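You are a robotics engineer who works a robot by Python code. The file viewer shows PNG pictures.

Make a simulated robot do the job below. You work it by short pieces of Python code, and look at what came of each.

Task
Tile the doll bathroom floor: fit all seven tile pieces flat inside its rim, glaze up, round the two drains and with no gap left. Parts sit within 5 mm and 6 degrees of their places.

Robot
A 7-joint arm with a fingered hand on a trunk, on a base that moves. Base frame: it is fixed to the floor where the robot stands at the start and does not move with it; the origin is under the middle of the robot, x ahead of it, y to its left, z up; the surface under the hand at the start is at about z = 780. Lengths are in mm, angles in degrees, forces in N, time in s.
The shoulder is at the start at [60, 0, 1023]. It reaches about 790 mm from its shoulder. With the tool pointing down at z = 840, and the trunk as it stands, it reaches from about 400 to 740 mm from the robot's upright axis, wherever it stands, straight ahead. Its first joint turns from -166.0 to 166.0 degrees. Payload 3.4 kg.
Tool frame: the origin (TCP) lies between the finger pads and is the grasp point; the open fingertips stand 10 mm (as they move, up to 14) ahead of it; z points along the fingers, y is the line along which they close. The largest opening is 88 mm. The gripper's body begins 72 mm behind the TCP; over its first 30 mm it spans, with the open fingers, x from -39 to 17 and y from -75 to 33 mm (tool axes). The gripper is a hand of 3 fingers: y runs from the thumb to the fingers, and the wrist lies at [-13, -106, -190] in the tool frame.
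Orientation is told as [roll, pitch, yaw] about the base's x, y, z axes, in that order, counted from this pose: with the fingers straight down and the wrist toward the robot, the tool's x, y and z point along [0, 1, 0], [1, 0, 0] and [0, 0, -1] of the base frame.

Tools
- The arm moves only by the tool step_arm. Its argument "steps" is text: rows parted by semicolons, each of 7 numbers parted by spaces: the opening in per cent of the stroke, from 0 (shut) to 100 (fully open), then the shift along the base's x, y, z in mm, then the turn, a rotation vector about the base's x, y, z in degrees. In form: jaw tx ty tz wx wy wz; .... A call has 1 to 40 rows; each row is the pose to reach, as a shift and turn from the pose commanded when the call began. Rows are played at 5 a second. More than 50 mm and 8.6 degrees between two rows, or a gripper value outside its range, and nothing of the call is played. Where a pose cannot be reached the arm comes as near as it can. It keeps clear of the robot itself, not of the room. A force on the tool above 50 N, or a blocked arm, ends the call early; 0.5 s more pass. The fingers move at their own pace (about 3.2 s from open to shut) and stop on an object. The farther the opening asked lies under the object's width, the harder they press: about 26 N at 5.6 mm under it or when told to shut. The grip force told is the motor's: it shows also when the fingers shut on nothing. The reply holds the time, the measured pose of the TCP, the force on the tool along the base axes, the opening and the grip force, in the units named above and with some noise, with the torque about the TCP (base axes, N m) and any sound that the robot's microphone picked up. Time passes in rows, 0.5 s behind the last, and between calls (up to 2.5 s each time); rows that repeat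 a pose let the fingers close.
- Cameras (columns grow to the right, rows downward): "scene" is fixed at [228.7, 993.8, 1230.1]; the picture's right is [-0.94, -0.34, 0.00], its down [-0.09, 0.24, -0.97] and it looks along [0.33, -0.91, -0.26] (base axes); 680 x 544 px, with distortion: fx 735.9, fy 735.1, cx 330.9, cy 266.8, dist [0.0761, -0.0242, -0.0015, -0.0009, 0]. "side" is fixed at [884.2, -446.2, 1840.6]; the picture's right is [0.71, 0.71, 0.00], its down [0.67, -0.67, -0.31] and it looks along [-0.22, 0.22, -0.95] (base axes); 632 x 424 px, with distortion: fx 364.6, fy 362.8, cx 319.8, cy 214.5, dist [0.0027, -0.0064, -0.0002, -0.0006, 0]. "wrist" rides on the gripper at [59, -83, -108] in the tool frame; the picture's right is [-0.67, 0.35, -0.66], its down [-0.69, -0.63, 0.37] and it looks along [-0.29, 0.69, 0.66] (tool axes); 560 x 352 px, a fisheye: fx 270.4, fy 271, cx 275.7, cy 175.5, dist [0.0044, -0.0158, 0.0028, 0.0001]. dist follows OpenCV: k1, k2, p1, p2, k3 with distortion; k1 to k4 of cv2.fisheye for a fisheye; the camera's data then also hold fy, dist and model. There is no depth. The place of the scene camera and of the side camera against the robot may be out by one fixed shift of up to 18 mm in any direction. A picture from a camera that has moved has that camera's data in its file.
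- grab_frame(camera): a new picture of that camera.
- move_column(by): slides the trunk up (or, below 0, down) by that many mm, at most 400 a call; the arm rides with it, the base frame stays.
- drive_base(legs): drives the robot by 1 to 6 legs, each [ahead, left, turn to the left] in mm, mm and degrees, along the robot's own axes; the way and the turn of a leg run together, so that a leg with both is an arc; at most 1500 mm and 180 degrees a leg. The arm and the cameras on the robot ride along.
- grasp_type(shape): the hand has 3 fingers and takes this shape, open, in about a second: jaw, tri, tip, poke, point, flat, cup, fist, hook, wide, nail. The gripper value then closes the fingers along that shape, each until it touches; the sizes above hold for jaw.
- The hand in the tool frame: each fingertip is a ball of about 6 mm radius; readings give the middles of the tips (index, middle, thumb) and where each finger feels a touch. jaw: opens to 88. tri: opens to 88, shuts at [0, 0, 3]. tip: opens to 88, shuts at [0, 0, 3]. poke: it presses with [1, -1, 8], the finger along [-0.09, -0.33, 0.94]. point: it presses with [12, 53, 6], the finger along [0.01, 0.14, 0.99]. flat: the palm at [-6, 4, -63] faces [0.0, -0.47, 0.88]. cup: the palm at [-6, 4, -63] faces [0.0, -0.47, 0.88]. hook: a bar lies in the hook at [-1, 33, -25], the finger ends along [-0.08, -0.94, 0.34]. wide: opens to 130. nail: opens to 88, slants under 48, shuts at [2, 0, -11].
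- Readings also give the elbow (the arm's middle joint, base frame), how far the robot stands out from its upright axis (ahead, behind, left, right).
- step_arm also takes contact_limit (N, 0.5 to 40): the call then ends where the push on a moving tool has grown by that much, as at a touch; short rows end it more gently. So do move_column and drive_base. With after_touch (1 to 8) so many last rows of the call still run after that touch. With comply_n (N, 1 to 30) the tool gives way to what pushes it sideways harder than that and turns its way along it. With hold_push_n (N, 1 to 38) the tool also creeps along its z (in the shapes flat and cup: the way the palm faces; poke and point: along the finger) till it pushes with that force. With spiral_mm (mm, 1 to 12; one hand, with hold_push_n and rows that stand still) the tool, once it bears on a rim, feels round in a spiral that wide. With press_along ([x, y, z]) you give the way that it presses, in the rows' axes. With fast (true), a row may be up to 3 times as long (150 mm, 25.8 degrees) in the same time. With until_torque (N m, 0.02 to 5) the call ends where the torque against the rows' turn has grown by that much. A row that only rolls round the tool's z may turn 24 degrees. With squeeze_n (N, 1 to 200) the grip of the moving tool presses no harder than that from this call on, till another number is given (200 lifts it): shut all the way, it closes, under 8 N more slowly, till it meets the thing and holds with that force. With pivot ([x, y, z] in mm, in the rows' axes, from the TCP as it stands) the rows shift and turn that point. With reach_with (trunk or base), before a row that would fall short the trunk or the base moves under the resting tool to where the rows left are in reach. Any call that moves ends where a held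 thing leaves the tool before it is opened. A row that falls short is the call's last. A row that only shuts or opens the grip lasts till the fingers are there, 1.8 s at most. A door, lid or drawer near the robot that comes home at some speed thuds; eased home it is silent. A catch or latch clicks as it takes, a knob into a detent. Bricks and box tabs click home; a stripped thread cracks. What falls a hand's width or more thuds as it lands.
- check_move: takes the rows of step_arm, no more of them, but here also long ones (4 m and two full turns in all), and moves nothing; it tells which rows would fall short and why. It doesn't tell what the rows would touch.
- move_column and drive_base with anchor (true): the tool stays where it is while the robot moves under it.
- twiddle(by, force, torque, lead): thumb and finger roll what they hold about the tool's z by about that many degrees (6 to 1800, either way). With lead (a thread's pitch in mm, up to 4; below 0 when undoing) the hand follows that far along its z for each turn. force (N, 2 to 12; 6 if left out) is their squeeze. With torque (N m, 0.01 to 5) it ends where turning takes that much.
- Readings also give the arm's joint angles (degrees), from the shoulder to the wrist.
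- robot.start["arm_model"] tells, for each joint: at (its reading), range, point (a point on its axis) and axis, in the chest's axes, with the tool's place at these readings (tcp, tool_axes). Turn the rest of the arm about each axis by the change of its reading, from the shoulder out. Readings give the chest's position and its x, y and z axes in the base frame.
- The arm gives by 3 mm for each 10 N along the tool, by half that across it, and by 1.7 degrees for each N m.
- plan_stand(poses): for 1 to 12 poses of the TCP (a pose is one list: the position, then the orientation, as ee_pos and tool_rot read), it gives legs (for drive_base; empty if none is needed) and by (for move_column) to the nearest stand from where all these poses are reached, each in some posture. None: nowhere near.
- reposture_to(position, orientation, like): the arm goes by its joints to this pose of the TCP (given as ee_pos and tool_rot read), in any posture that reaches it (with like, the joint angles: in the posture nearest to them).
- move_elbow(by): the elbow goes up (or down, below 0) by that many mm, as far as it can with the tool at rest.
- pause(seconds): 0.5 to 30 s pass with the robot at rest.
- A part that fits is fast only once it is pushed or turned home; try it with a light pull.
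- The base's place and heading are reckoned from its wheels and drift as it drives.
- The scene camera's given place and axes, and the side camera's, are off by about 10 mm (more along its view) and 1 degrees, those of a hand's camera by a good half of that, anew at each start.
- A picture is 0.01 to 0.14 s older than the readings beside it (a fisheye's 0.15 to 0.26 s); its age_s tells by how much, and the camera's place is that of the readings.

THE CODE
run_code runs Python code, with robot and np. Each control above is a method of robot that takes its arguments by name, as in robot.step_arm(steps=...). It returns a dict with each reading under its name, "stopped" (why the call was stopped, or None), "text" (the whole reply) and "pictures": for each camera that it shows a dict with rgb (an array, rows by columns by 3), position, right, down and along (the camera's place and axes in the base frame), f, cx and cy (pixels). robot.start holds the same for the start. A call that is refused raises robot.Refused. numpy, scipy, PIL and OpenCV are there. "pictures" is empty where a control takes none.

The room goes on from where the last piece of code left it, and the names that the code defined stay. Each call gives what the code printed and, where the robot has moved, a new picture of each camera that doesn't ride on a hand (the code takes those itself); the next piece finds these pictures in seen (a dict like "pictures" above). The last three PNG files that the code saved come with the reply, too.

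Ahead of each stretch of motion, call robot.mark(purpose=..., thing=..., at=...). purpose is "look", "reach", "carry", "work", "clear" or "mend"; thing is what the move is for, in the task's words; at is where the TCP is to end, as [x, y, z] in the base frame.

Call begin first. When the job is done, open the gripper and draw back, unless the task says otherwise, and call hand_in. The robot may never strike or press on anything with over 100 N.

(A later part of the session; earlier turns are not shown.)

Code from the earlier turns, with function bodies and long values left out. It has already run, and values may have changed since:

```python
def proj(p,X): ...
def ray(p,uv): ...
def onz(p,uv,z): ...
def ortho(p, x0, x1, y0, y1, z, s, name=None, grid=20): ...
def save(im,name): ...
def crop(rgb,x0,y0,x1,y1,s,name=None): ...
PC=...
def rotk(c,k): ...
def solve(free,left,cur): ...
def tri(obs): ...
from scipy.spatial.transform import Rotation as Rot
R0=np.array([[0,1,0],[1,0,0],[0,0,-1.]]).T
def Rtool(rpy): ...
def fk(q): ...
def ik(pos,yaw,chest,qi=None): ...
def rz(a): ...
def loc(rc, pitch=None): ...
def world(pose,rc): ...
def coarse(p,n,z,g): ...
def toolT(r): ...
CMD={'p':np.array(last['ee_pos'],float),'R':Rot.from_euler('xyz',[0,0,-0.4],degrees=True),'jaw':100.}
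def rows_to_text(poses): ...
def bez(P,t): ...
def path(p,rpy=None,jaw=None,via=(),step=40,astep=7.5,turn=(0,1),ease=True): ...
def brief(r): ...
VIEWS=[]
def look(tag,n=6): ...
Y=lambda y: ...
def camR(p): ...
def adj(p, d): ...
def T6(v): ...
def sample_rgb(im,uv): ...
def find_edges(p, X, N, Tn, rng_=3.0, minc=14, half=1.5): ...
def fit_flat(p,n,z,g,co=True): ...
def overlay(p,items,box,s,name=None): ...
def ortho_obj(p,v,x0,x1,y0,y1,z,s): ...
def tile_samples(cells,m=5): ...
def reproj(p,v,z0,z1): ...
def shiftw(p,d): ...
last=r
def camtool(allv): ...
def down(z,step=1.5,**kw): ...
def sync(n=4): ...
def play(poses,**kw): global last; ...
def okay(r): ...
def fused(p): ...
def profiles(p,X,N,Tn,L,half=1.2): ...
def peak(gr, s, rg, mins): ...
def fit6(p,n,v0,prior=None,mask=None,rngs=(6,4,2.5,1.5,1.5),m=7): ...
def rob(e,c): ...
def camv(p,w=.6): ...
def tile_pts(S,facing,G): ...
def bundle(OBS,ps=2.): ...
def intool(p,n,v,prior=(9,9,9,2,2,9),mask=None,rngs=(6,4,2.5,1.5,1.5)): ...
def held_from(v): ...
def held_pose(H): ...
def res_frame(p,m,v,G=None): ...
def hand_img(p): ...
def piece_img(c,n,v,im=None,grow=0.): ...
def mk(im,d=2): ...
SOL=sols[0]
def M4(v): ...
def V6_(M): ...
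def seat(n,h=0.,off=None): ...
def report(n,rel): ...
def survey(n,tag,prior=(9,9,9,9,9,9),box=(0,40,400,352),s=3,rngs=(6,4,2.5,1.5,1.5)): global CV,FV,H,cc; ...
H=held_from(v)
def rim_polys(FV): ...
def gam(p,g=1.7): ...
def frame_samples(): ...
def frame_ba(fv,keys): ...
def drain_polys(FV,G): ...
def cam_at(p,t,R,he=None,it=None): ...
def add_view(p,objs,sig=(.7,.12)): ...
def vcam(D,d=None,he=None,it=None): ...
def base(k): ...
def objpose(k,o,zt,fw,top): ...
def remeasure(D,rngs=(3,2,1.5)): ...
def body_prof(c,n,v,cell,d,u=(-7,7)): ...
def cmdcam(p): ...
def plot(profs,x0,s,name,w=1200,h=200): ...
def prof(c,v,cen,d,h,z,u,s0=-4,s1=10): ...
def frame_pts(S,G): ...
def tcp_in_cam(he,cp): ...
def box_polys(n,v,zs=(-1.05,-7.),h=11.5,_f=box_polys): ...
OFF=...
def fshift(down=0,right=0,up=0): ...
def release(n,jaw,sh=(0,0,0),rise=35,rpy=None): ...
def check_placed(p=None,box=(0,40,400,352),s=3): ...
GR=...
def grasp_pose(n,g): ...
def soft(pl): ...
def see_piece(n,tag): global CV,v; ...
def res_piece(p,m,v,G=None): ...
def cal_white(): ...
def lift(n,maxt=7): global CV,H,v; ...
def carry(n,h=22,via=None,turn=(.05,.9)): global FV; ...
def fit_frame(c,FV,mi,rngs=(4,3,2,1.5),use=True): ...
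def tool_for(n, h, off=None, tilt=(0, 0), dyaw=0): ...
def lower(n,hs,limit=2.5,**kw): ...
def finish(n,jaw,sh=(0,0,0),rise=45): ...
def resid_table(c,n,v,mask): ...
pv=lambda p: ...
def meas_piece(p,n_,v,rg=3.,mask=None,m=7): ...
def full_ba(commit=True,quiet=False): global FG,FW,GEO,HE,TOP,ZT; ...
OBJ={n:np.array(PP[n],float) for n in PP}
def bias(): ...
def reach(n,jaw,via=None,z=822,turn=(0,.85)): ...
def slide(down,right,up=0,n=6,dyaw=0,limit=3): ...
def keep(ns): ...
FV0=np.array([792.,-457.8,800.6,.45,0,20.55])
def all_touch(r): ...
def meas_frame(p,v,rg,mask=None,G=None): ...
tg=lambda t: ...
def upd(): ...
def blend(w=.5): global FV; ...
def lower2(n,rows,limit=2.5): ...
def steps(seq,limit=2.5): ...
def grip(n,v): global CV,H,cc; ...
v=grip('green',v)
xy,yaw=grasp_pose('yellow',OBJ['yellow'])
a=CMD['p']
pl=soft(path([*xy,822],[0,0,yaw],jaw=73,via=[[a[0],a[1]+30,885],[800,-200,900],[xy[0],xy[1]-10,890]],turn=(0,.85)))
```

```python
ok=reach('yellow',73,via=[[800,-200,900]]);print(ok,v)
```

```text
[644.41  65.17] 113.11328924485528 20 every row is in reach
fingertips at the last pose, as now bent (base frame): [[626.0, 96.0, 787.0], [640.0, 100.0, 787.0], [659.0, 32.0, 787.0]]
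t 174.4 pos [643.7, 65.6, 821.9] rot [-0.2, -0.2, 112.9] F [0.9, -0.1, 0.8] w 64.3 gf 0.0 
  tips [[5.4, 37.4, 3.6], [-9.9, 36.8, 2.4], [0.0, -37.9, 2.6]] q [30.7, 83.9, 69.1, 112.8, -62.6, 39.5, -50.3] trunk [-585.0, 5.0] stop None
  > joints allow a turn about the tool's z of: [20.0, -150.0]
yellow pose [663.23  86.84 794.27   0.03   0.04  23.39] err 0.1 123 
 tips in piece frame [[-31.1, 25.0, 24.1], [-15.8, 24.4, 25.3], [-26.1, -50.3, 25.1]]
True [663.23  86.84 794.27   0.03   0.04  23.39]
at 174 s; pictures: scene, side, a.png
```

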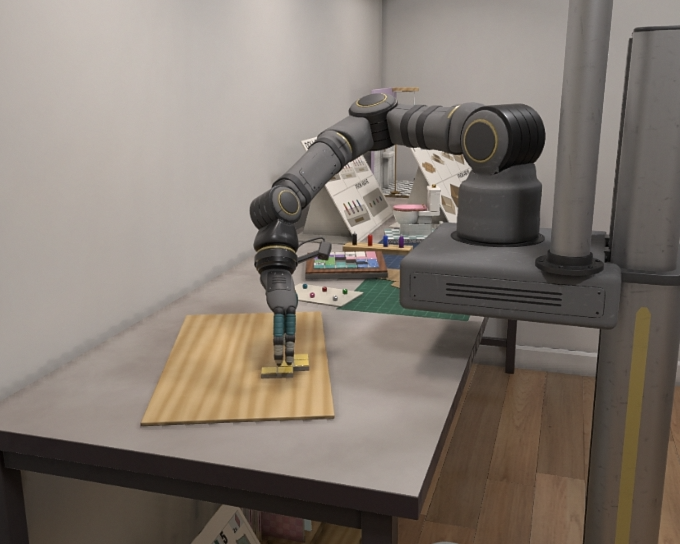

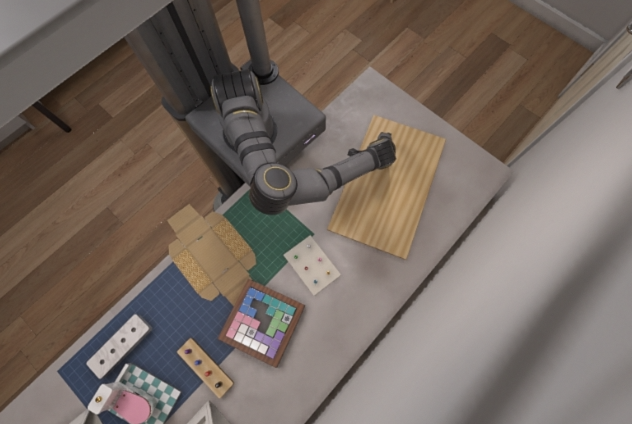

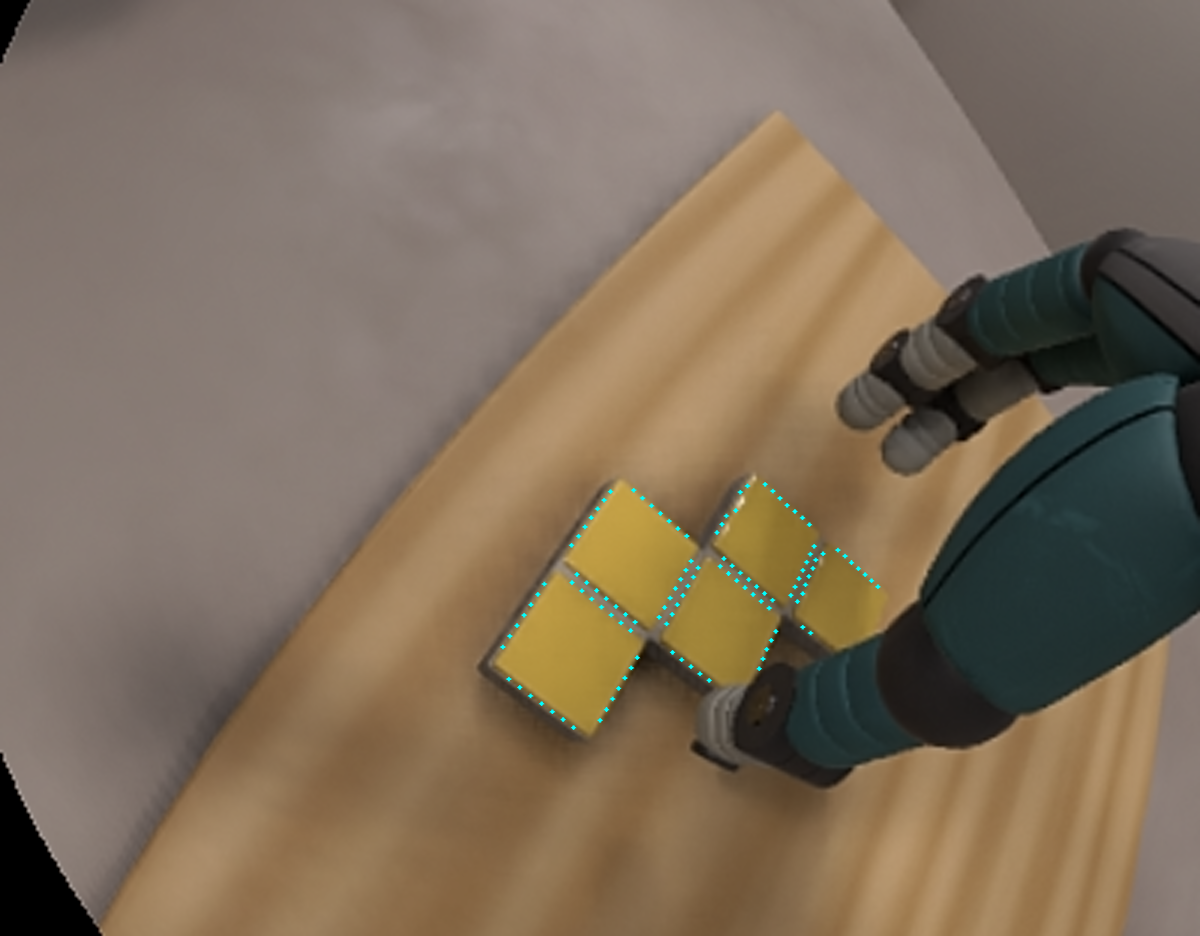

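```python
v=v.copy();v[2]+=.7;v=grip('yellow',v);print(all_touch(last),v,H[1])
```

```text
t 177.2 pos [645.3, 65.4, 797.0] rot [-0.2, 0.0, 113.3] F [0.4, -0.2, 0.1] w 64.3 gf 0.1 
  tips [[5.4, 37.4, 3.6], [-9.9, 36.8, 2.4], [0.0, -37.9, 2.6]] q [29.8, 87.1, 66.5, 110.5, -64.6, 38.6, -52.1] trunk [-585.0, 5.0] stop None
  > joints allow a turn about the tool's z of: [20.0, -150.0]
yellow pose [661.99  87.69 793.96   0.1    0.19  23.23] err 0.09 107 
 tips in piece frame [[-30.9, 23.0, -1.7], [-15.6, 22.5, -0.5], [-25.2, -52.3, -0.6]]
t 178.7 pos [643.2, 65.6, 796.0] rot [-0.2, 0.0, 113.3] F [0.0, 0.0, 1.0] w 41.8 gf 14.2 
  tips [[5.1, 26.2, 3.1], [-9.8, 26.8, 3.1], [-0.2, -27.3, 2.2]] q [29.6, 87.0, 66.4, 110.6, -64.8, 38.4, -51.9] trunk [-585.0, 5.0] stop None
  > mean force: [-0.02, -0.12, 1.15]
  > touch: [[5.2, 22.3, 3.2], [-8.9, 23.4, 3.2], [-0.2, -24.4, 3.1]]
  > joints allow a turn about the tool's z of: [20.0, -150.0]
yellow pose [662.33  86.69 794.51  -0.28   0.28  24.26] err 0.11 114 
 tips in piece frame [[-30.7, 14.3, -1.7], [-15.8, 14.6, -1.7], [-26.2, -39.3, -1.1]]
True [662.33  86.69 794.51  -0.28   0.28  24.26] [ 12.41 -25.81  -1.45]
at 179 s; pictures: scene, side, a.png
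```

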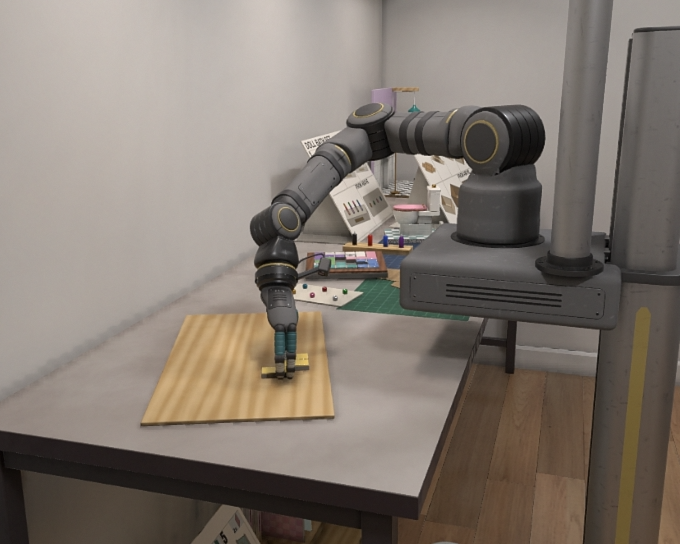

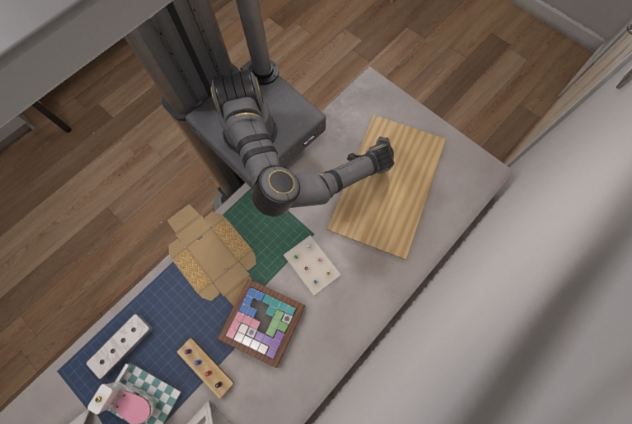

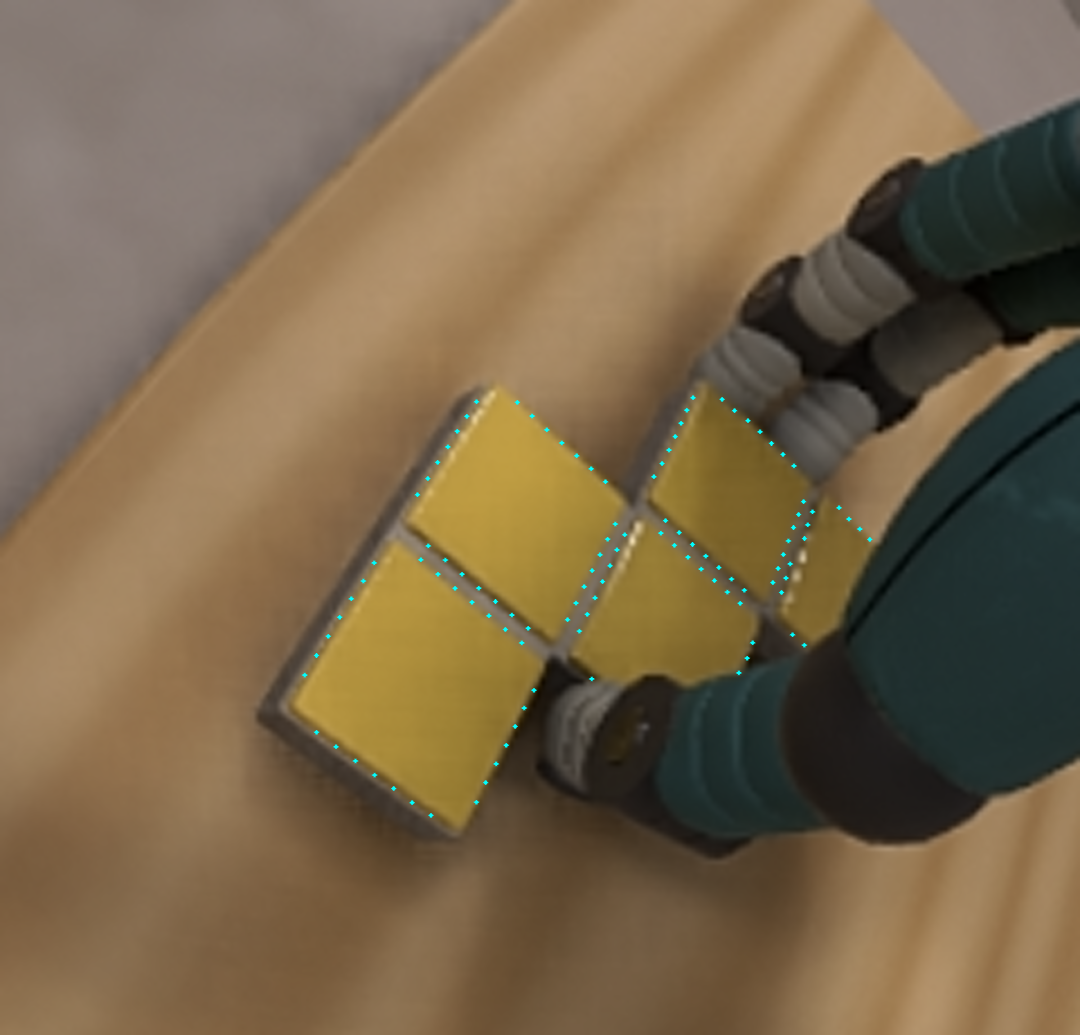

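```python
OFF['yellow']=(.1,.55);FV=FV0.copy()
robot.mark(purpose='carry',thing='yellow tile piece',at=list(tool_for('yellow',7)[0]))
CMD['jaw']=40.
if lift('yellow') and all_touch(last): carry('yellow',via=[[730,-20,850],[830,-330,850]])
```

```text
t 180.1 pos [643.5, 65.4, 814.4] rot [-0.2, 0.0, 113.3] F [-0.2, 0.1, -0.6] w 40.8 gf 14.1 
  tips [[5.2, 28.1, 3.1], [-9.4, 26.7, 2.4], [-0.4, -26.8, 2.2]] q [30.4, 84.9, 68.5, 112.3, -63.3, 39.4, -50.8] trunk [-585.0, 5.0] stop None
  > touch: [[4.9, 22.9, 3.3], [-10.0, 23.2, 1.8], [-0.8, -23.5, 2.0]]
  > joints allow a turn about the tool's z of: [20.0, -150.0]
yellow pose [662.65  86.8  812.19  -0.6    0.96  23.8 ] err 0.11 115 
 tips in piece frame [[-31.2, 16.0, -1.7], [-16.6, 14.4, -0.8], [-26.0, -39.0, -1.3]]
21 [ 751.85 -522.5   826.59] [-0.51 -0.6  20.14] every row is in reach
fingertips at the last pose, as now bent (base frame): [[776.0, -509.0, 802.0], [781.0, -523.0, 802.0], [727.0, -532.0, 802.0]]
t 185.3 pos [753.5, -522.4, 828.2] rot [-0.8, -0.3, 20.0] F [-0.6, 0.8, -0.1] w 40.9 gf 13.8 
  tips [[5.1, 25.9, 3.0], [-9.9, 27.2, 3.2], [0.4, -27.3, 3.1]] q [95.9, 84.5, 68.2, 84.6, -51.2, 40.6, -53.1] trunk [-585.0, 5.0] stop None
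  > touch: [[4.8, 23.1, 3.2], [-9.6, 22.8, 3.2], [0.9, -24.1, 3.5]]
  > joints allow a turn about the tool's z of: [200.0, -60.0]
held [ 771.67 -542.85  825.53    0.75   -0.56  -69.83] 0.09 115
frame [ 792.15 -457.71  800.15    0.64   -0.13   20.46] 0.1 74
  yellow off (down,right,up) [ 0.74  0.23 22.35] angles [-1.2  -0.62 -0.28]  cells [((2, 3), 0.9, 0.3, 23.2), ((2, 2), 0.8, 0.3, 22.7), ((3, 2), 0.8, 0.2, 22.4), ((3, 1), 0.6, 0.2, 21.9), ((4, 1), 0.6, 0.1, 21.6)]
at 185 s; pictures: scene, side, c.png, a.png
```

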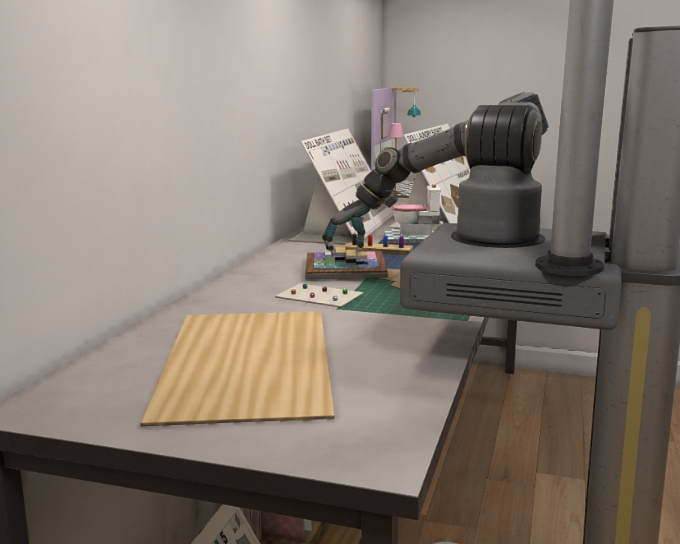

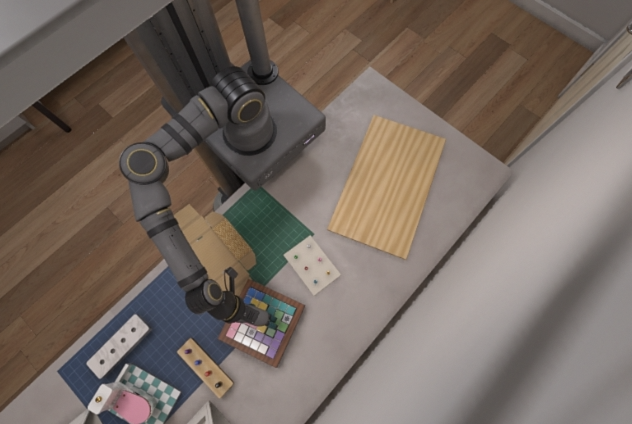

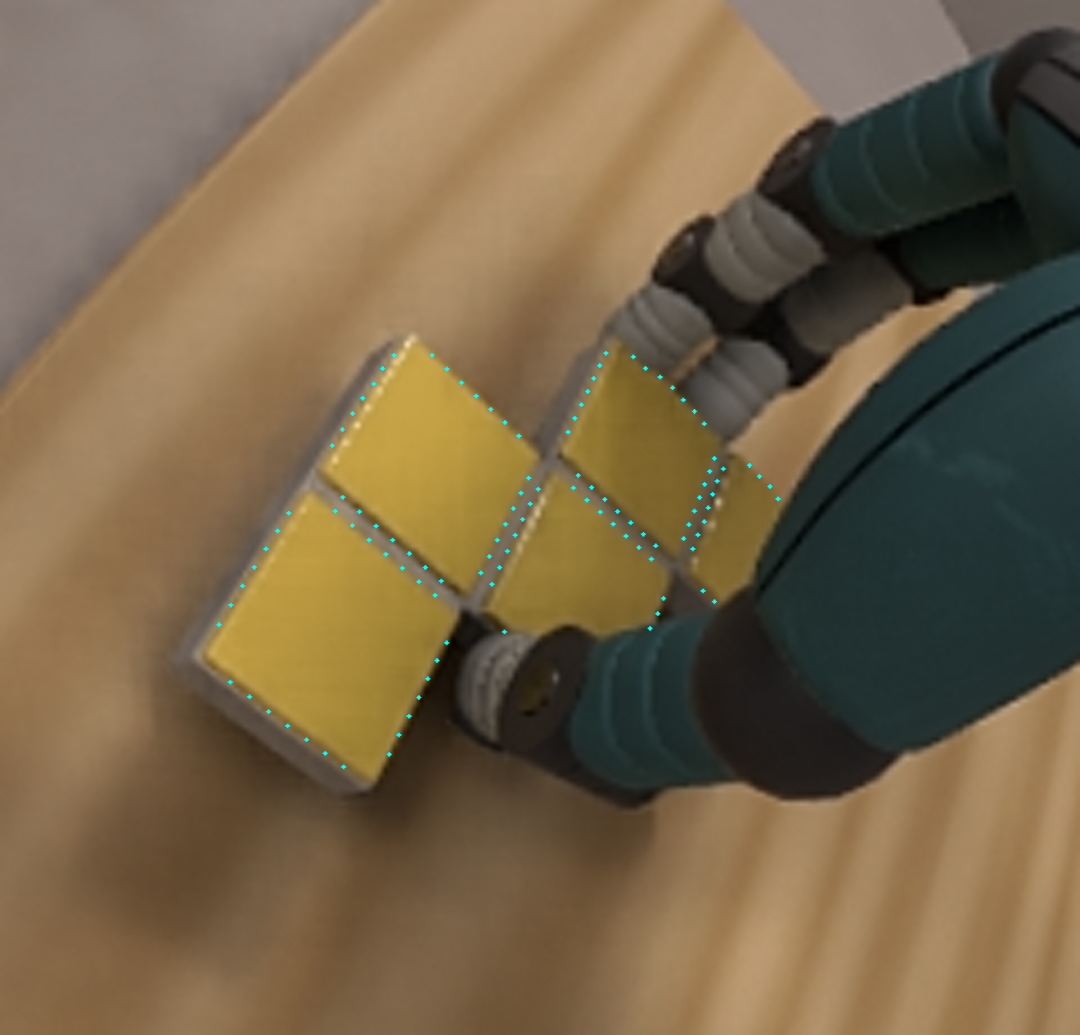

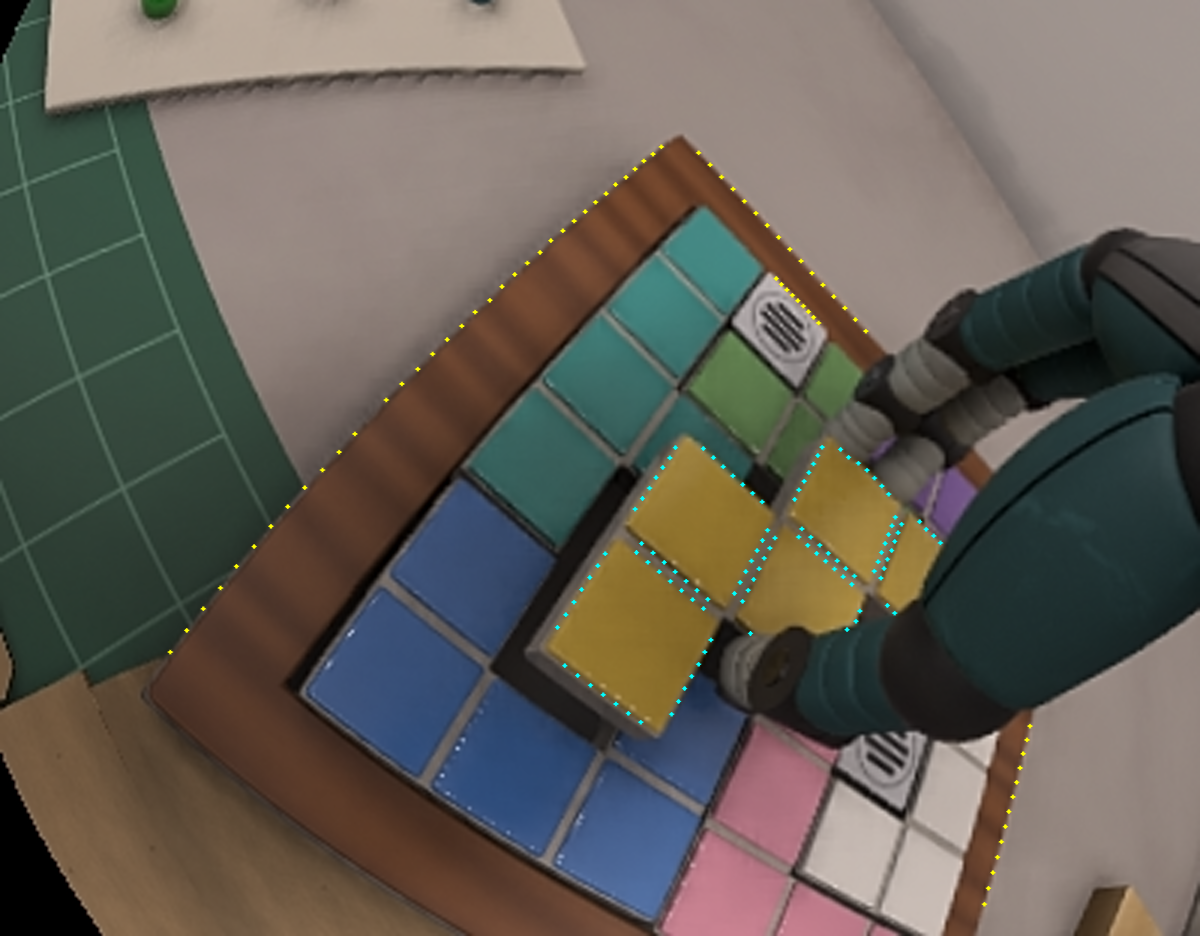

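```python
check_placed()
TL=(-2.2,-1.0)
blend();r=lower('yellow',[19,16,13.8,12.5,11.8,11.5,11.5],tilt=TL,off=(.35,.55));survey('yellow','yellow_11');print(CMD['p'],CMD['R'].as_euler('xyz',degrees=True),tool_for('yellow',11.5,tilt=TL));check_placed()
```

```text
pink 49 0.11
  pink off (down,right,up) [ 0.86  1.05 -0.02] angles [-1.17 -0.15 -0.73]  cells [((5, 5), 1.3, 0.9, 0.6), ((5, 4), 1.0, 0.9, 0.1), ((5, 3), 0.7, 0.9, -0.4), ((4, 3), 0.7, 1.2, -0.3), ((3, 3), 0.7, 1.5, -0.2)]
   if flat:  pink off (down,right,up) [1.01 0.84 0.  ] angles [ 0.    0.   -0.83]  cells [((5, 5), 1.5, 0.6, 0.0), ((5, 4), 1.1, 0.6, 0.0), ((5, 3), 0.8, 0.6, 0.0), ((4, 3), 0.8, 1.0, 0.0), ((3, 3), 0.8, 1.3, 0.0)]
white 81 0.1
  white off (down,right,up) [ 0.42  1.27 -0.17] angles [-0.02  0.37  0.05]  cells [((1, 5), 0.4, 1.2, -0.4), ((2, 5), 0.4, 1.3, -0.3), ((3, 5), 0.4, 1.3, -0.1), ((4, 5), 0.4, 1.3, 0.0), ((4, 4), 0.4, 1.3, 0.0)]
   if flat:  white off (down,right,up) [0.42 1.17 0.  ] angles [0.  0.  0.2]  cells [((1, 5), 0.4, 1.0, 0.0), ((2, 5), 0.4, 1.1, 0.0), ((3, 5), 0.4, 1.2, 0.0), ((4, 5), 0.4, 1.3, 0.0), ((4, 4), 0.5, 1.3, 0.0)]
purple not seen
teal 78 0.19
  teal off (down,right,up) [-0.57  0.45 -1.14] angles [-1.29 -0.81  0.06]  cells [((0, 0), -0.6, 0.4, -0.7), ((1, 0), -0.6, 0.4, -1.0), ((2, 0), -0.6, 0.5, -1.4), ((3, 0), -0.6, 0.5, -1.7), ((2, 1), -0.6, 0.5, -0.8)]
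   if flat:  teal off (down,right,up) [0.33 0.16 0.  ] angles [0.  0.  0.8]  cells [((0, 0), 0.4, -0.4, 0.0), ((1, 0), 0.4, -0.0, 0.0), ((2, 0), 0.4, 0.3, 0.0), ((3, 0), 0.4, 0.6, 0.0), ((2, 1), 0.1, 0.3, 0.0)]
blue 99 0.07
  blue off (down,right,up) [-0.17  1.57 -0.67] angles [-0.07 -0.35  0.92]  cells [((4, 0), 0.2, 1.3, -0.6), ((5, 0), 0.2, 1.7, -0.8), ((5, 1), -0.2, 1.7, -0.7), ((5, 2), -0.6, 1.7, -0.7), ((4, 2), -0.6, 1.3, -0.6)]
   if flat:  blue off (down,right,up) [-0.02  1.32  0.  ] angles [0.   0.   0.98]  cells [((4, 0), 0.4, 1.1, 0.0), ((5, 0), 0.4, 1.5, 0.0), ((5, 1), -0.0, 1.5, 0.0), ((5, 2), -0.4, 1.5, 0.0), ((4, 2), -0.4, 1.1, 0.0)]
green 47 0.09
  green off (down,right,up) [1.14 0.2  0.47] angles [ 0.82 -0.34  0.98]  cells [((1, 3), 0.7, 0.3, 0.1), ((1, 2), 1.1, 0.3, 0.4), ((1, 1), 1.6, 0.3, 0.8), ((0, 2), 1.1, -0.1, 0.6)]
   if flat:  green off (down,right,up) [0.5  0.45 0.  ] angles [0.   0.   0.79]  cells [((1, 3), 0.2, 0.5, 0.0), ((1, 2), 0.5, 0.5, 0.0), ((1, 1), 0.8, 0.5, 0.0), ((0, 2), 0.5, 0.2, 0.0)]
blend [-0.02 -0.07  0.37]
t 186.8 pos [752.1, -522.8, 817.2] rot [-1.7, -1.0, 20.1] F [0.6, -0.9, -0.9] w 40.5 gf 14.2 
  tips [[5.1, 25.9, 3.0], [-9.9, 27.2, 3.2], [0.4, -27.3, 3.1]] q [96.3, 85.6, 67.4, 84.9, -52.0, 38.7, -54.2] trunk [-585.0, 5.0] stop None
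  > touch: [[5.7, 22.9, 2.9], [-9.1, 22.2, 2.4], [1.1, -24.1, 2.5]]
  > joints allow a turn about the tool's z of: [200.0, -60.0]
held [ 772.   -542.49  815.02    0.65   -0.65  -69.29] 0.11 114
frame [ 799.74 -458.75  795.54   -0.1     0.17   20.1 ] 0.11 45
  yellow off (down,right,up) [ 7.19 -2.65 15.49] angles [-0.56 -0.82  0.61]  cells [((2, 3), 6.9, -2.9, 16.1), ((2, 2), 7.1, -2.9, 15.8), ((3, 2), 7.1, -2.6, 15.5), ((3, 1), 7.4, -2.6, 15.2), ((4, 1), 7.4, -2.3, 14.9)]
[ 752.1  -522.39  815.96] [-1.51 -0.99 20.41] (array([ 759.67, -522.85,  811.81]), array([-3.15, -1.17, 19.81]))
pink 38 0.11
  pink off (down,right,up) [ 4.42  3.19 -2.67] angles [-5.67  2.15 -1.71]  cells [((5, 5), 5.3, 2.6, 1.2), ((5, 4), 4.7, 2.7, -1.2), ((5, 3), 4.0, 2.8, -3.6), ((4, 3), 4.1, 3.6, -4.5), ((3, 3), 4.1, 4.3, -5.3)]
   if flat:  pink off (down,right,up) [5.52 0.05 0.  ] angles [ 0.    0.   -0.35]  cells [((5, 5), 5.7, -0.0, 0.0), ((5, 4), 5.6, -0.0, 0.0), ((5, 3), 5.4, -0.0, 0.0), ((4, 3), 5.4, 0.1, 0.0), ((3, 3), 5.4, 0.3, 0.0)]
white 84 0.11
  white off (down,right,up) [ 5.76 -2.35  3.11] angles [0.75 0.11 0.57]  cells [((1, 5), 5.7, -2.8, 3.0), ((2, 5), 5.7, -2.5, 3.0), ((3, 5), 5.7, -2.3, 3.1), ((4, 5), 5.7, -2.1, 3.1), ((4, 4), 5.9, -2.1, 3.4)]
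   if flat:  white off (down,right,up) [4.07 1.12 0.  ] angles [0.   0.   0.39]  cells [((1, 5), 4.0, 0.8, 0.0), ((2, 5), 4.0, 1.0, 0.0), ((3, 5), 4.0, 1.2, 0.0), ((4, 5), 4.0, 1.3, 0.0), ((4, 4), 4.2, 1.3, 0.0)]
purple not seen
teal 82 0.18
  teal off (down,right,up) [ 5.26 -3.05  2.67] angles [-1.21 -1.22  0.06]  cells [((0, 0), 5.3, -3.1, 3.4), ((1, 0), 5.3, -3.1, 2.9), ((2, 0), 5.3, -3.0, 2.4), ((3, 0), 5.3, -3.0, 1.9), ((2, 1), 5.2, -3.0, 2.9)]
   if flat:  teal off (down,right,up) [ 2.57 -2.43  0.  ] angles [0.   0.   1.16]  cells [((0, 0), 2.7, -3.2, 0.0), ((1, 0), 2.7, -2.7, 0.0), ((2, 0), 2.7, -2.2, 0.0), ((3, 0), 2.7, -1.7, 0.0), ((2, 1), 2.2, -2.2, 0.0)]
blue 30 0.07
  blue off (down,right,up) [ 0.04 -2.09  4.9 ] angles [ 1.89 -0.93  1.71]  cells [((4, 0), 0.8, -2.5, 5.9), ((5, 0), 0.8, -1.8, 5.5), ((5, 1), 0.0, -1.8, 4.7), ((5, 2), -0.7, -1.8, 4.0), ((4, 2), -0.7, -2.5, 4.3)]
   if flat:  blue off (down,right,up) [2.53 0.24 0.  ] angles [0.   0.   0.38]  cells [((4, 0), 2.7, 0.1, 0.0), ((5, 0), 2.7, 0.3, 0.0), ((5, 1), 2.5, 0.3, 0.0), ((5, 2), 2.4, 0.3, 0.0), ((4, 2), 2.4, 0.1, 0.0)]
green 44 0.08
  green off (down,right,up) [ 6.06 -3.41  3.38] angles [ 1.5  -0.96  1.55]  cells [((1, 3), 5.4, -3.3, 2.7), ((1, 2), 6.1, -3.2, 3.3), ((1, 1), 6.7, -3.2, 3.9), ((0, 2), 6.1, -3.9, 3.7)]
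   if flat:  green off (down,right,up) [ 2.63 -1.85  0.  ] angles [0.   0.   0.99]  cells [((1, 3), 2.2, -1.7, 0.0), ((1, 2), 2.6, -1.7, 0.0), ((1, 1), 3.0, -1.7, 0.0), ((0, 2), 2.6, -2.2, 0.0)]
at 187 s; pictures: scene, side, a.png, b.png
```

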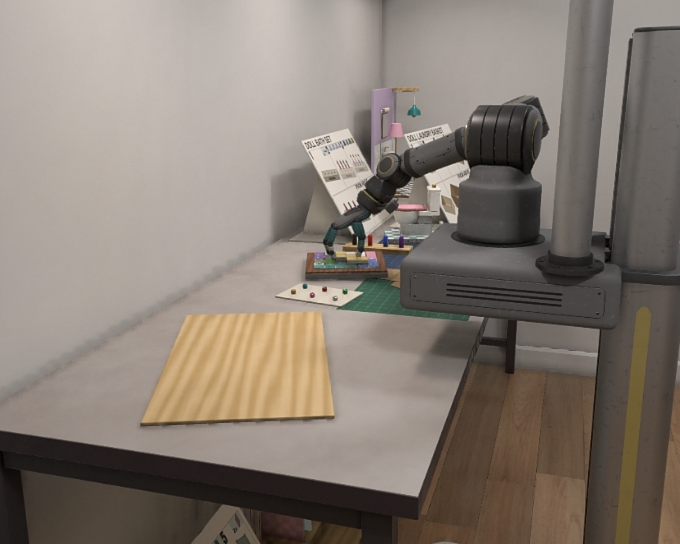

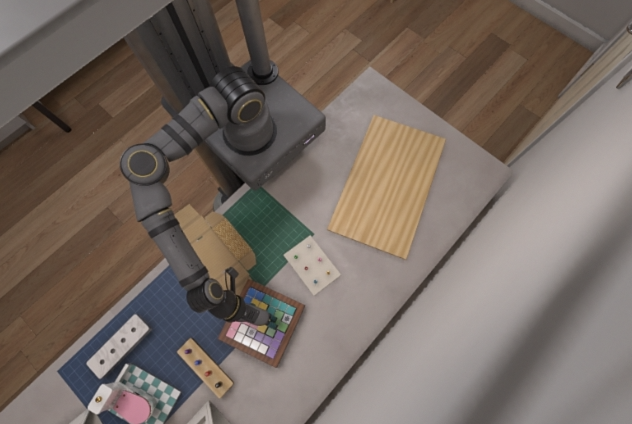

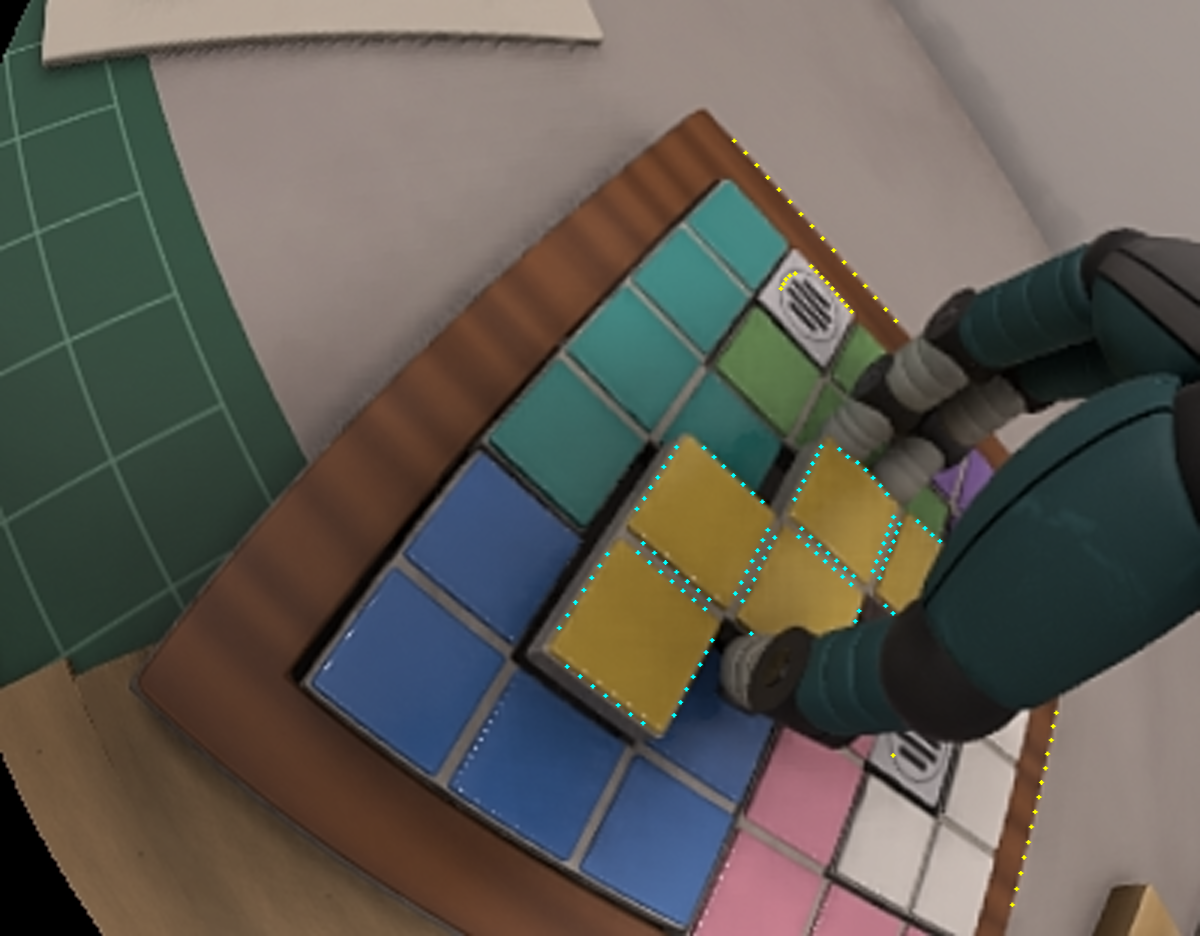

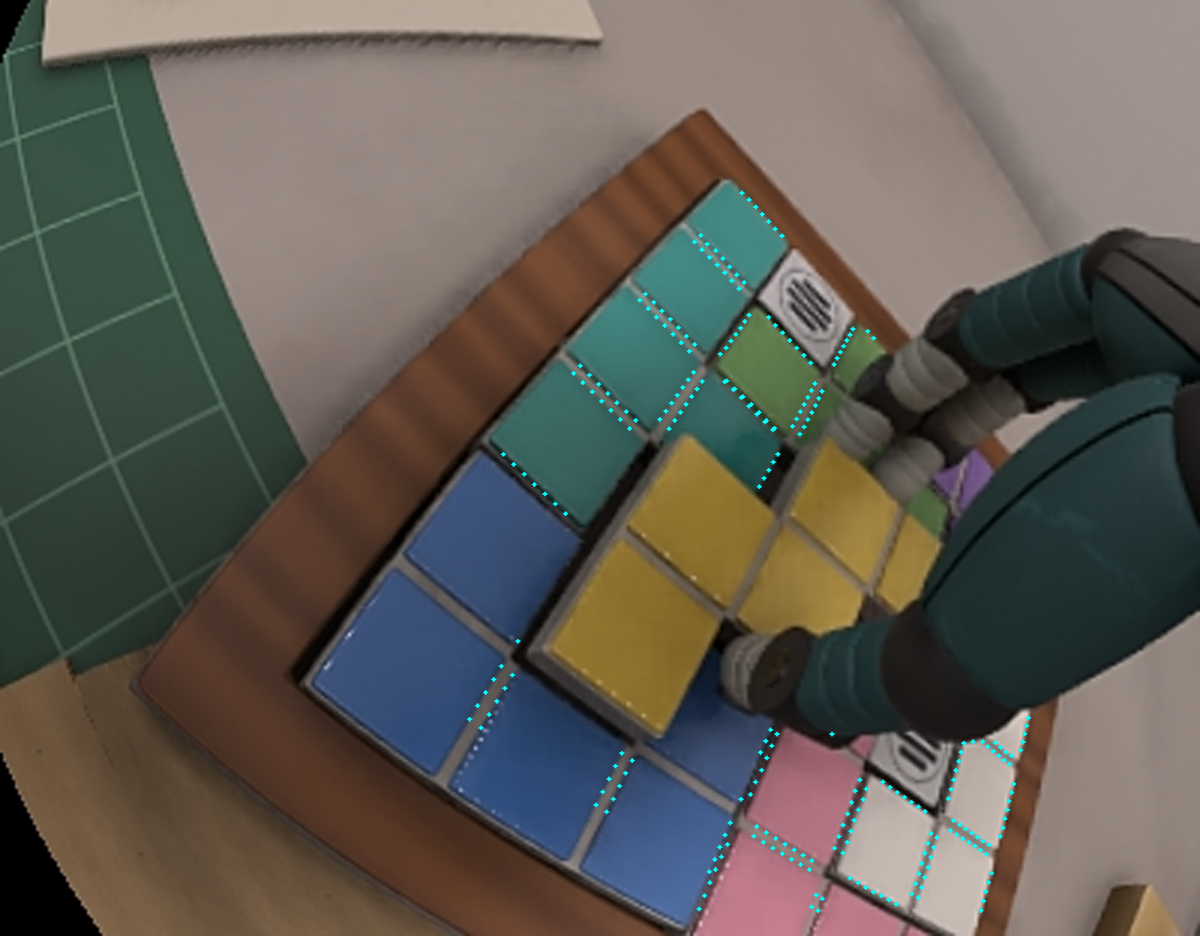

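```python
fit_frame.__defaults__=((2.45,2.2,2,1.5,1.5),True)
for i in range(2):
    FV=FV0.copy();survey('yellow','yellow_11b')
print(CMD['p'],CMD['R'].as_euler('xyz',degrees=True),tool_for('yellow',11.5,tilt=TL));check_placed()
```

```text
held [ 771.99 -542.5   815.01    0.65   -0.63  -69.3 ] 0.11 116
frame [ 792.39 -457.24  799.9     0.57   -0.12   20.85] 0.09 37
  yellow off (down,right,up) [ 1.3   0.22 12.  ] angles [-1.2  -0.53 -0.13]  cells [((2, 3), 1.4, 0.3, 12.8), ((2, 2), 1.3, 0.3, 12.3), ((3, 2), 1.3, 0.2, 12.1), ((3, 1), 1.3, 0.2, 11.6), ((4, 1), 1.3, 0.2, 11.3)]
held [ 772.   -542.5   815.01    0.65   -0.66  -69.3 ] 0.1 115
frame [ 792.38 -457.24  799.9     0.57   -0.12   20.85] 0.09 37
  yellow off (down,right,up) [ 1.29  0.23 11.99] angles [-1.23 -0.54 -0.14]  cells [((2, 3), 1.4, 0.3, 12.8), ((2, 2), 1.3, 0.3, 12.3), ((3, 2), 1.3, 0.2, 12.0), ((3, 1), 1.2, 0.2, 11.5), ((4, 1), 1.2, 0.2, 11.3)]
[ 752.1  -522.39  815.96] [-1.51 -0.99 20.41] (array([ 753.14, -522.06,  815.34]), array([-2.48, -1.46, 20.55]))
pink 55 0.14
  pink off (down,right,up) [ 0.86  1.19 -0.32] angles [-1.72 -0.11 -0.73]  cells [((5, 5), 1.3, 1.0, 0.7), ((5, 4), 1.0, 1.0, -0.1), ((5, 3), 0.7, 1.0, -0.8), ((4, 3), 0.7, 1.3, -0.7), ((3, 3), 0.7, 1.6, -0.7)]
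   if flat:  pink off (down,right,up) [1.   0.62 0.  ] angles [ 0.    0.   -0.43]  cells [((5, 5), 1.2, 0.5, 0.0), ((5, 4), 1.1, 0.5, 0.0), ((5, 3), 0.9, 0.5, 0.0), ((4, 3), 0.9, 0.7, 0.0), ((3, 3), 0.9, 0.9, 0.0)]
white 84 0.11
  white off (down,right,up) [0.92 0.56 0.55] angles [ 0.13  0.42 -0.2 ]  cells [((1, 5), 0.9, 0.7, 0.2), ((2, 5), 0.9, 0.6, 0.4), ((3, 5), 0.9, 0.5, 0.6), ((4, 5), 0.9, 0.5, 0.7), ((4, 4), 0.9, 0.5, 0.8)]
   if flat:  white off (down,right,up) [0.54 1.24 0.  ] angles [ 0.    0.   -0.01]  cells [((1, 5), 0.5, 1.2, 0.0), ((2, 5), 0.5, 1.2, 0.0), ((3, 5), 0.5, 1.2, 0.0), ((4, 5), 0.5, 1.2, 0.0), ((4, 4), 0.5, 1.2, 0.0)]
purple not seen
teal 82 0.18
  teal off (down,right,up) [-0.92  0.31 -1.24] angles [-1.73 -0.83 -0.56]  cells [((0, 0), -1.0, 0.7, -0.8), ((1, 0), -1.0, 0.5, -1.2), ((2, 0), -1.0, 0.2, -1.5), ((3, 0), -1.0, -0.0, -1.9), ((2, 1), -0.7, 0.2, -0.8)]
   if flat:  teal off (down,right,up) [ 0.17 -0.13  0.  ] angles [0.   0.   0.81]  cells [((0, 0), 0.2, -0.7, 0.0), ((1, 0), 0.2, -0.3, 0.0), ((2, 0), 0.2, 0.0, 0.0), ((3, 0), 0.2, 0.3, 0.0), ((2, 1), -0.1, 0.0, 0.0)]
blue 103 0.08
  blue off (down,right,up) [ 0.    1.04 -0.15] angles [-0.02 -0.29  0.8 ]  cells [((4, 0), 0.3, 0.8, -0.1), ((5, 0), 0.3, 1.2, -0.2), ((5, 1), 0.0, 1.2, -0.2), ((5, 2), -0.3, 1.2, -0.2), ((4, 2), -0.3, 0.8, -0.1)]
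   if flat:  blue off (down,right,up) [0.04 0.98 0.  ] angles [0.  0.  0.8]  cells [((4, 0), 0.4, 0.8, 0.0), ((5, 0), 0.4, 1.1, 0.0), ((5, 1), 0.0, 1.1, 0.0), ((5, 2), -0.3, 1.1, 0.0), ((4, 2), -0.3, 0.8, 0.0)]
green 45 0.09
  green off (down,right,up) [ 0.46  0.2  -0.14] angles [ 0.8  -0.59  0.8 ]  cells [((1, 3), 0.1, 0.3, -0.5), ((1, 2), 0.5, 0.3, -0.2), ((1, 1), 0.8, 0.3, 0.1), ((0, 2), 0.5, -0.0, 0.0)]
   if flat:  green off (down,right,up) [0.41 0.26 0.  ] angles [0.   0.   0.59]  cells [((1, 3), 0.2, 0.3, 0.0), ((1, 2), 0.4, 0.3, 0.0), ((1, 1), 0.7, 0.3, 0.0), ((0, 2), 0.4, 0.1, 0.0)]
at 187 s; pictures: a.png, b.png
```

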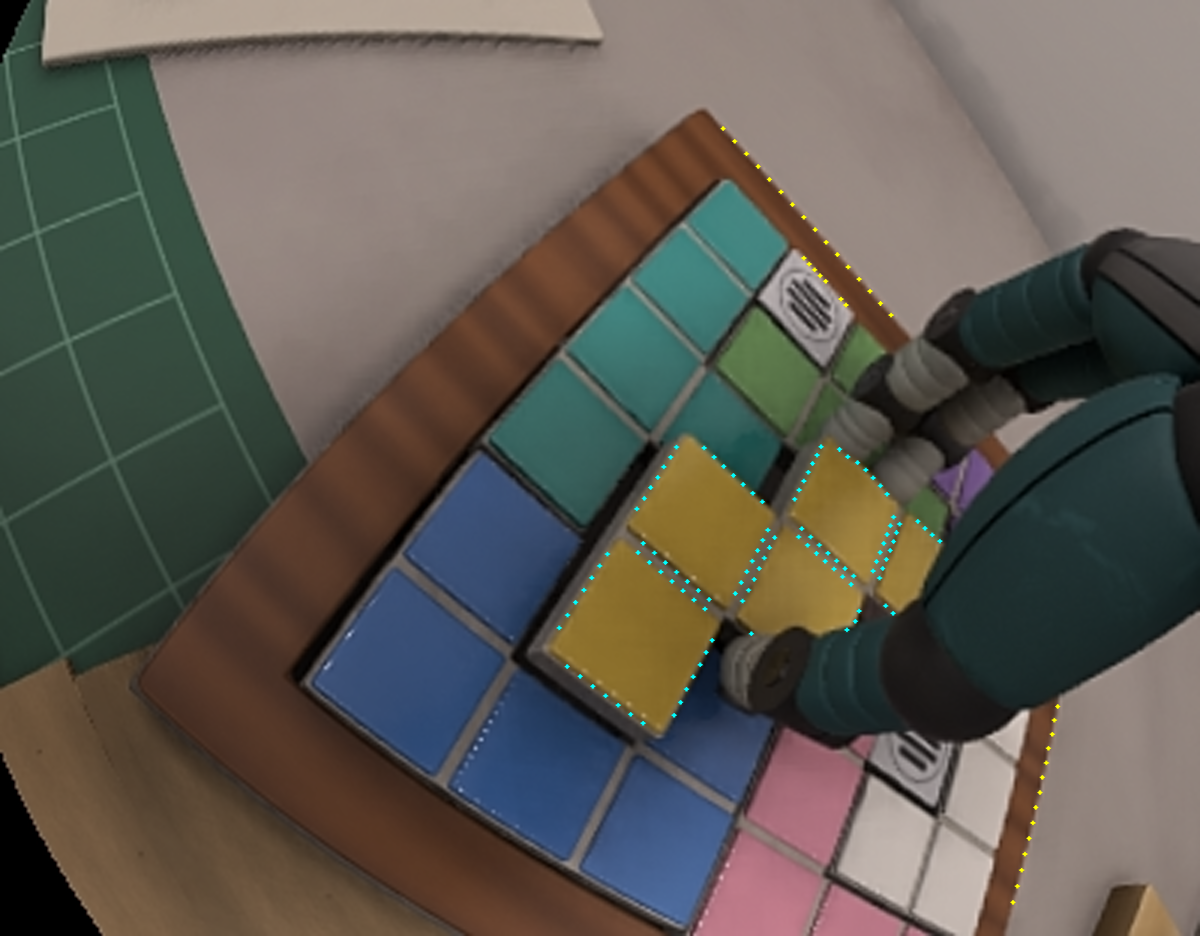

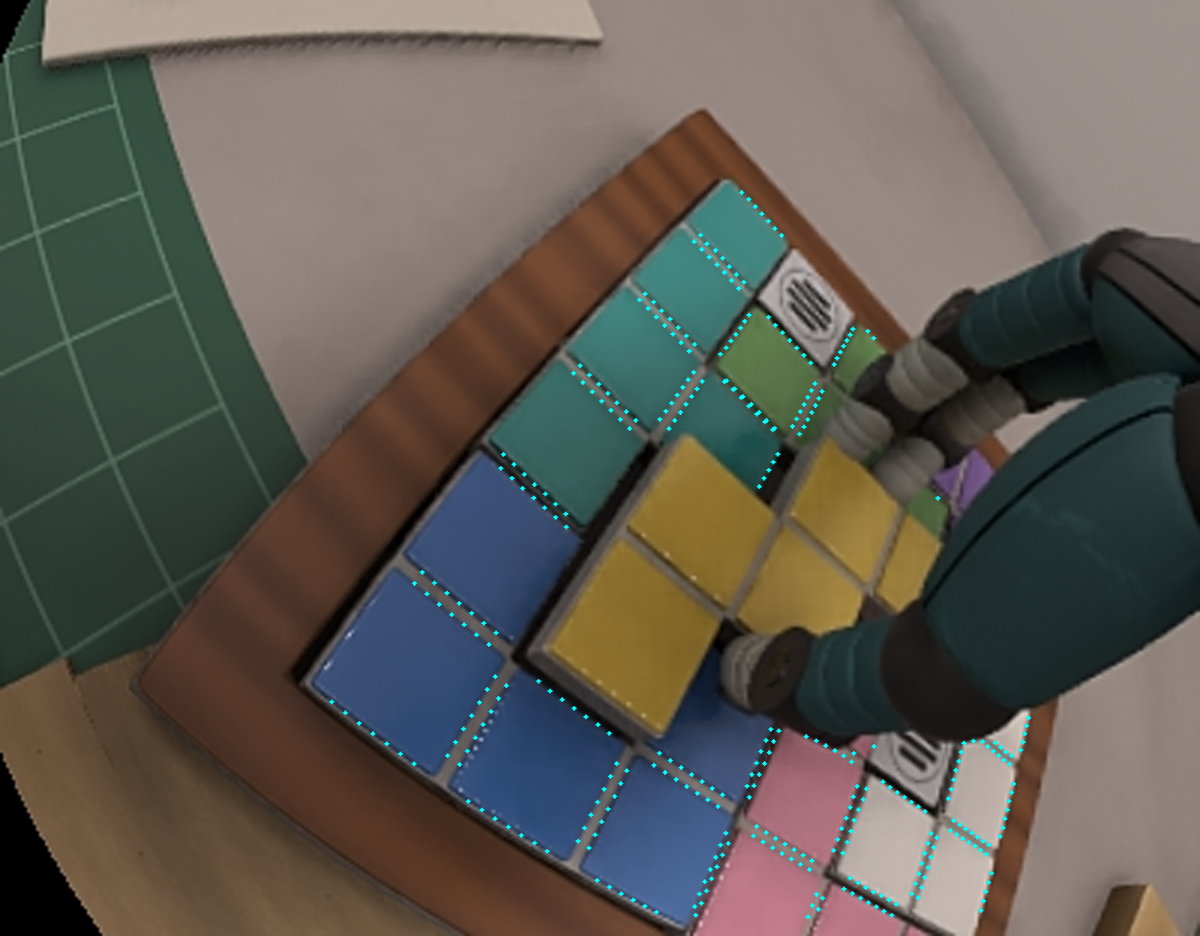

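```python
ys=[p for p in VIEWS if p['tag'] in('yellow_grip','yellow_lift','yellow_above','yellow_11','yellow_11b')]
cmd_save=dict(CMD);H_now=H;Hs=[]
for p in ys:
    CMD.update(p['cmd']);c=cam_at(p,CMD['p'],CMD['R'].as_matrix()@R0)
    vv,m,e=fit6(c,'yellow',held_pose(H_now),prior=(9,)*6,rngs=(3,2.5,1.5,1.5));h=held_from(vv);Hs.append(h)
    cen=h[0]@np.r_[loc(PC['yellow']).mean(0),0]+h[1]
    print(p['tag'],cen.round(2),(Rot.from_matrix(h[0])*Y(90)).as_euler('xyz',degrees=True).round(2),round(e,2))
CMD.update(cmd_save)
import cv2
from PIL import Image
ims=[cv2.resize(np.clip(p['rgb'][135:260,165:325],0,255).astype(np.uint8),None,fx=4.5,fy=4.5,interpolation=cv2.INTER_CUBIC) for p in ys[:4]]
Image.fromarray(np.vstack([np.hstack(ims[:2]),np.hstack(ims[2:])])).save('a.png')
crop(gam(cc,1.5)['rgb'],150,125,320,275,7,'b.png')
```

```text
yellow_grip [-7.23  2.69 -1.21] [0.28 0.28 0.88] 0.11
yellow_lift [-7.01  2.5  -1.11] [0.96 0.58 0.42] 0.11
yellow_above [-7.63  2.88 -1.47] [-0.05 -0.14  0.03] 0.09
yellow_11 [-7.74  2.95 -1.29] [0.86 0.32 0.31] 0.11
yellow_11b [-7.75  2.96 -1.27] [0.87 0.34 0.31] 0.11
yellow_11b [-7.74  2.95 -1.29] [0.85 0.33 0.31] 0.1
at 187 s; pictures: a.png, b.png
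```

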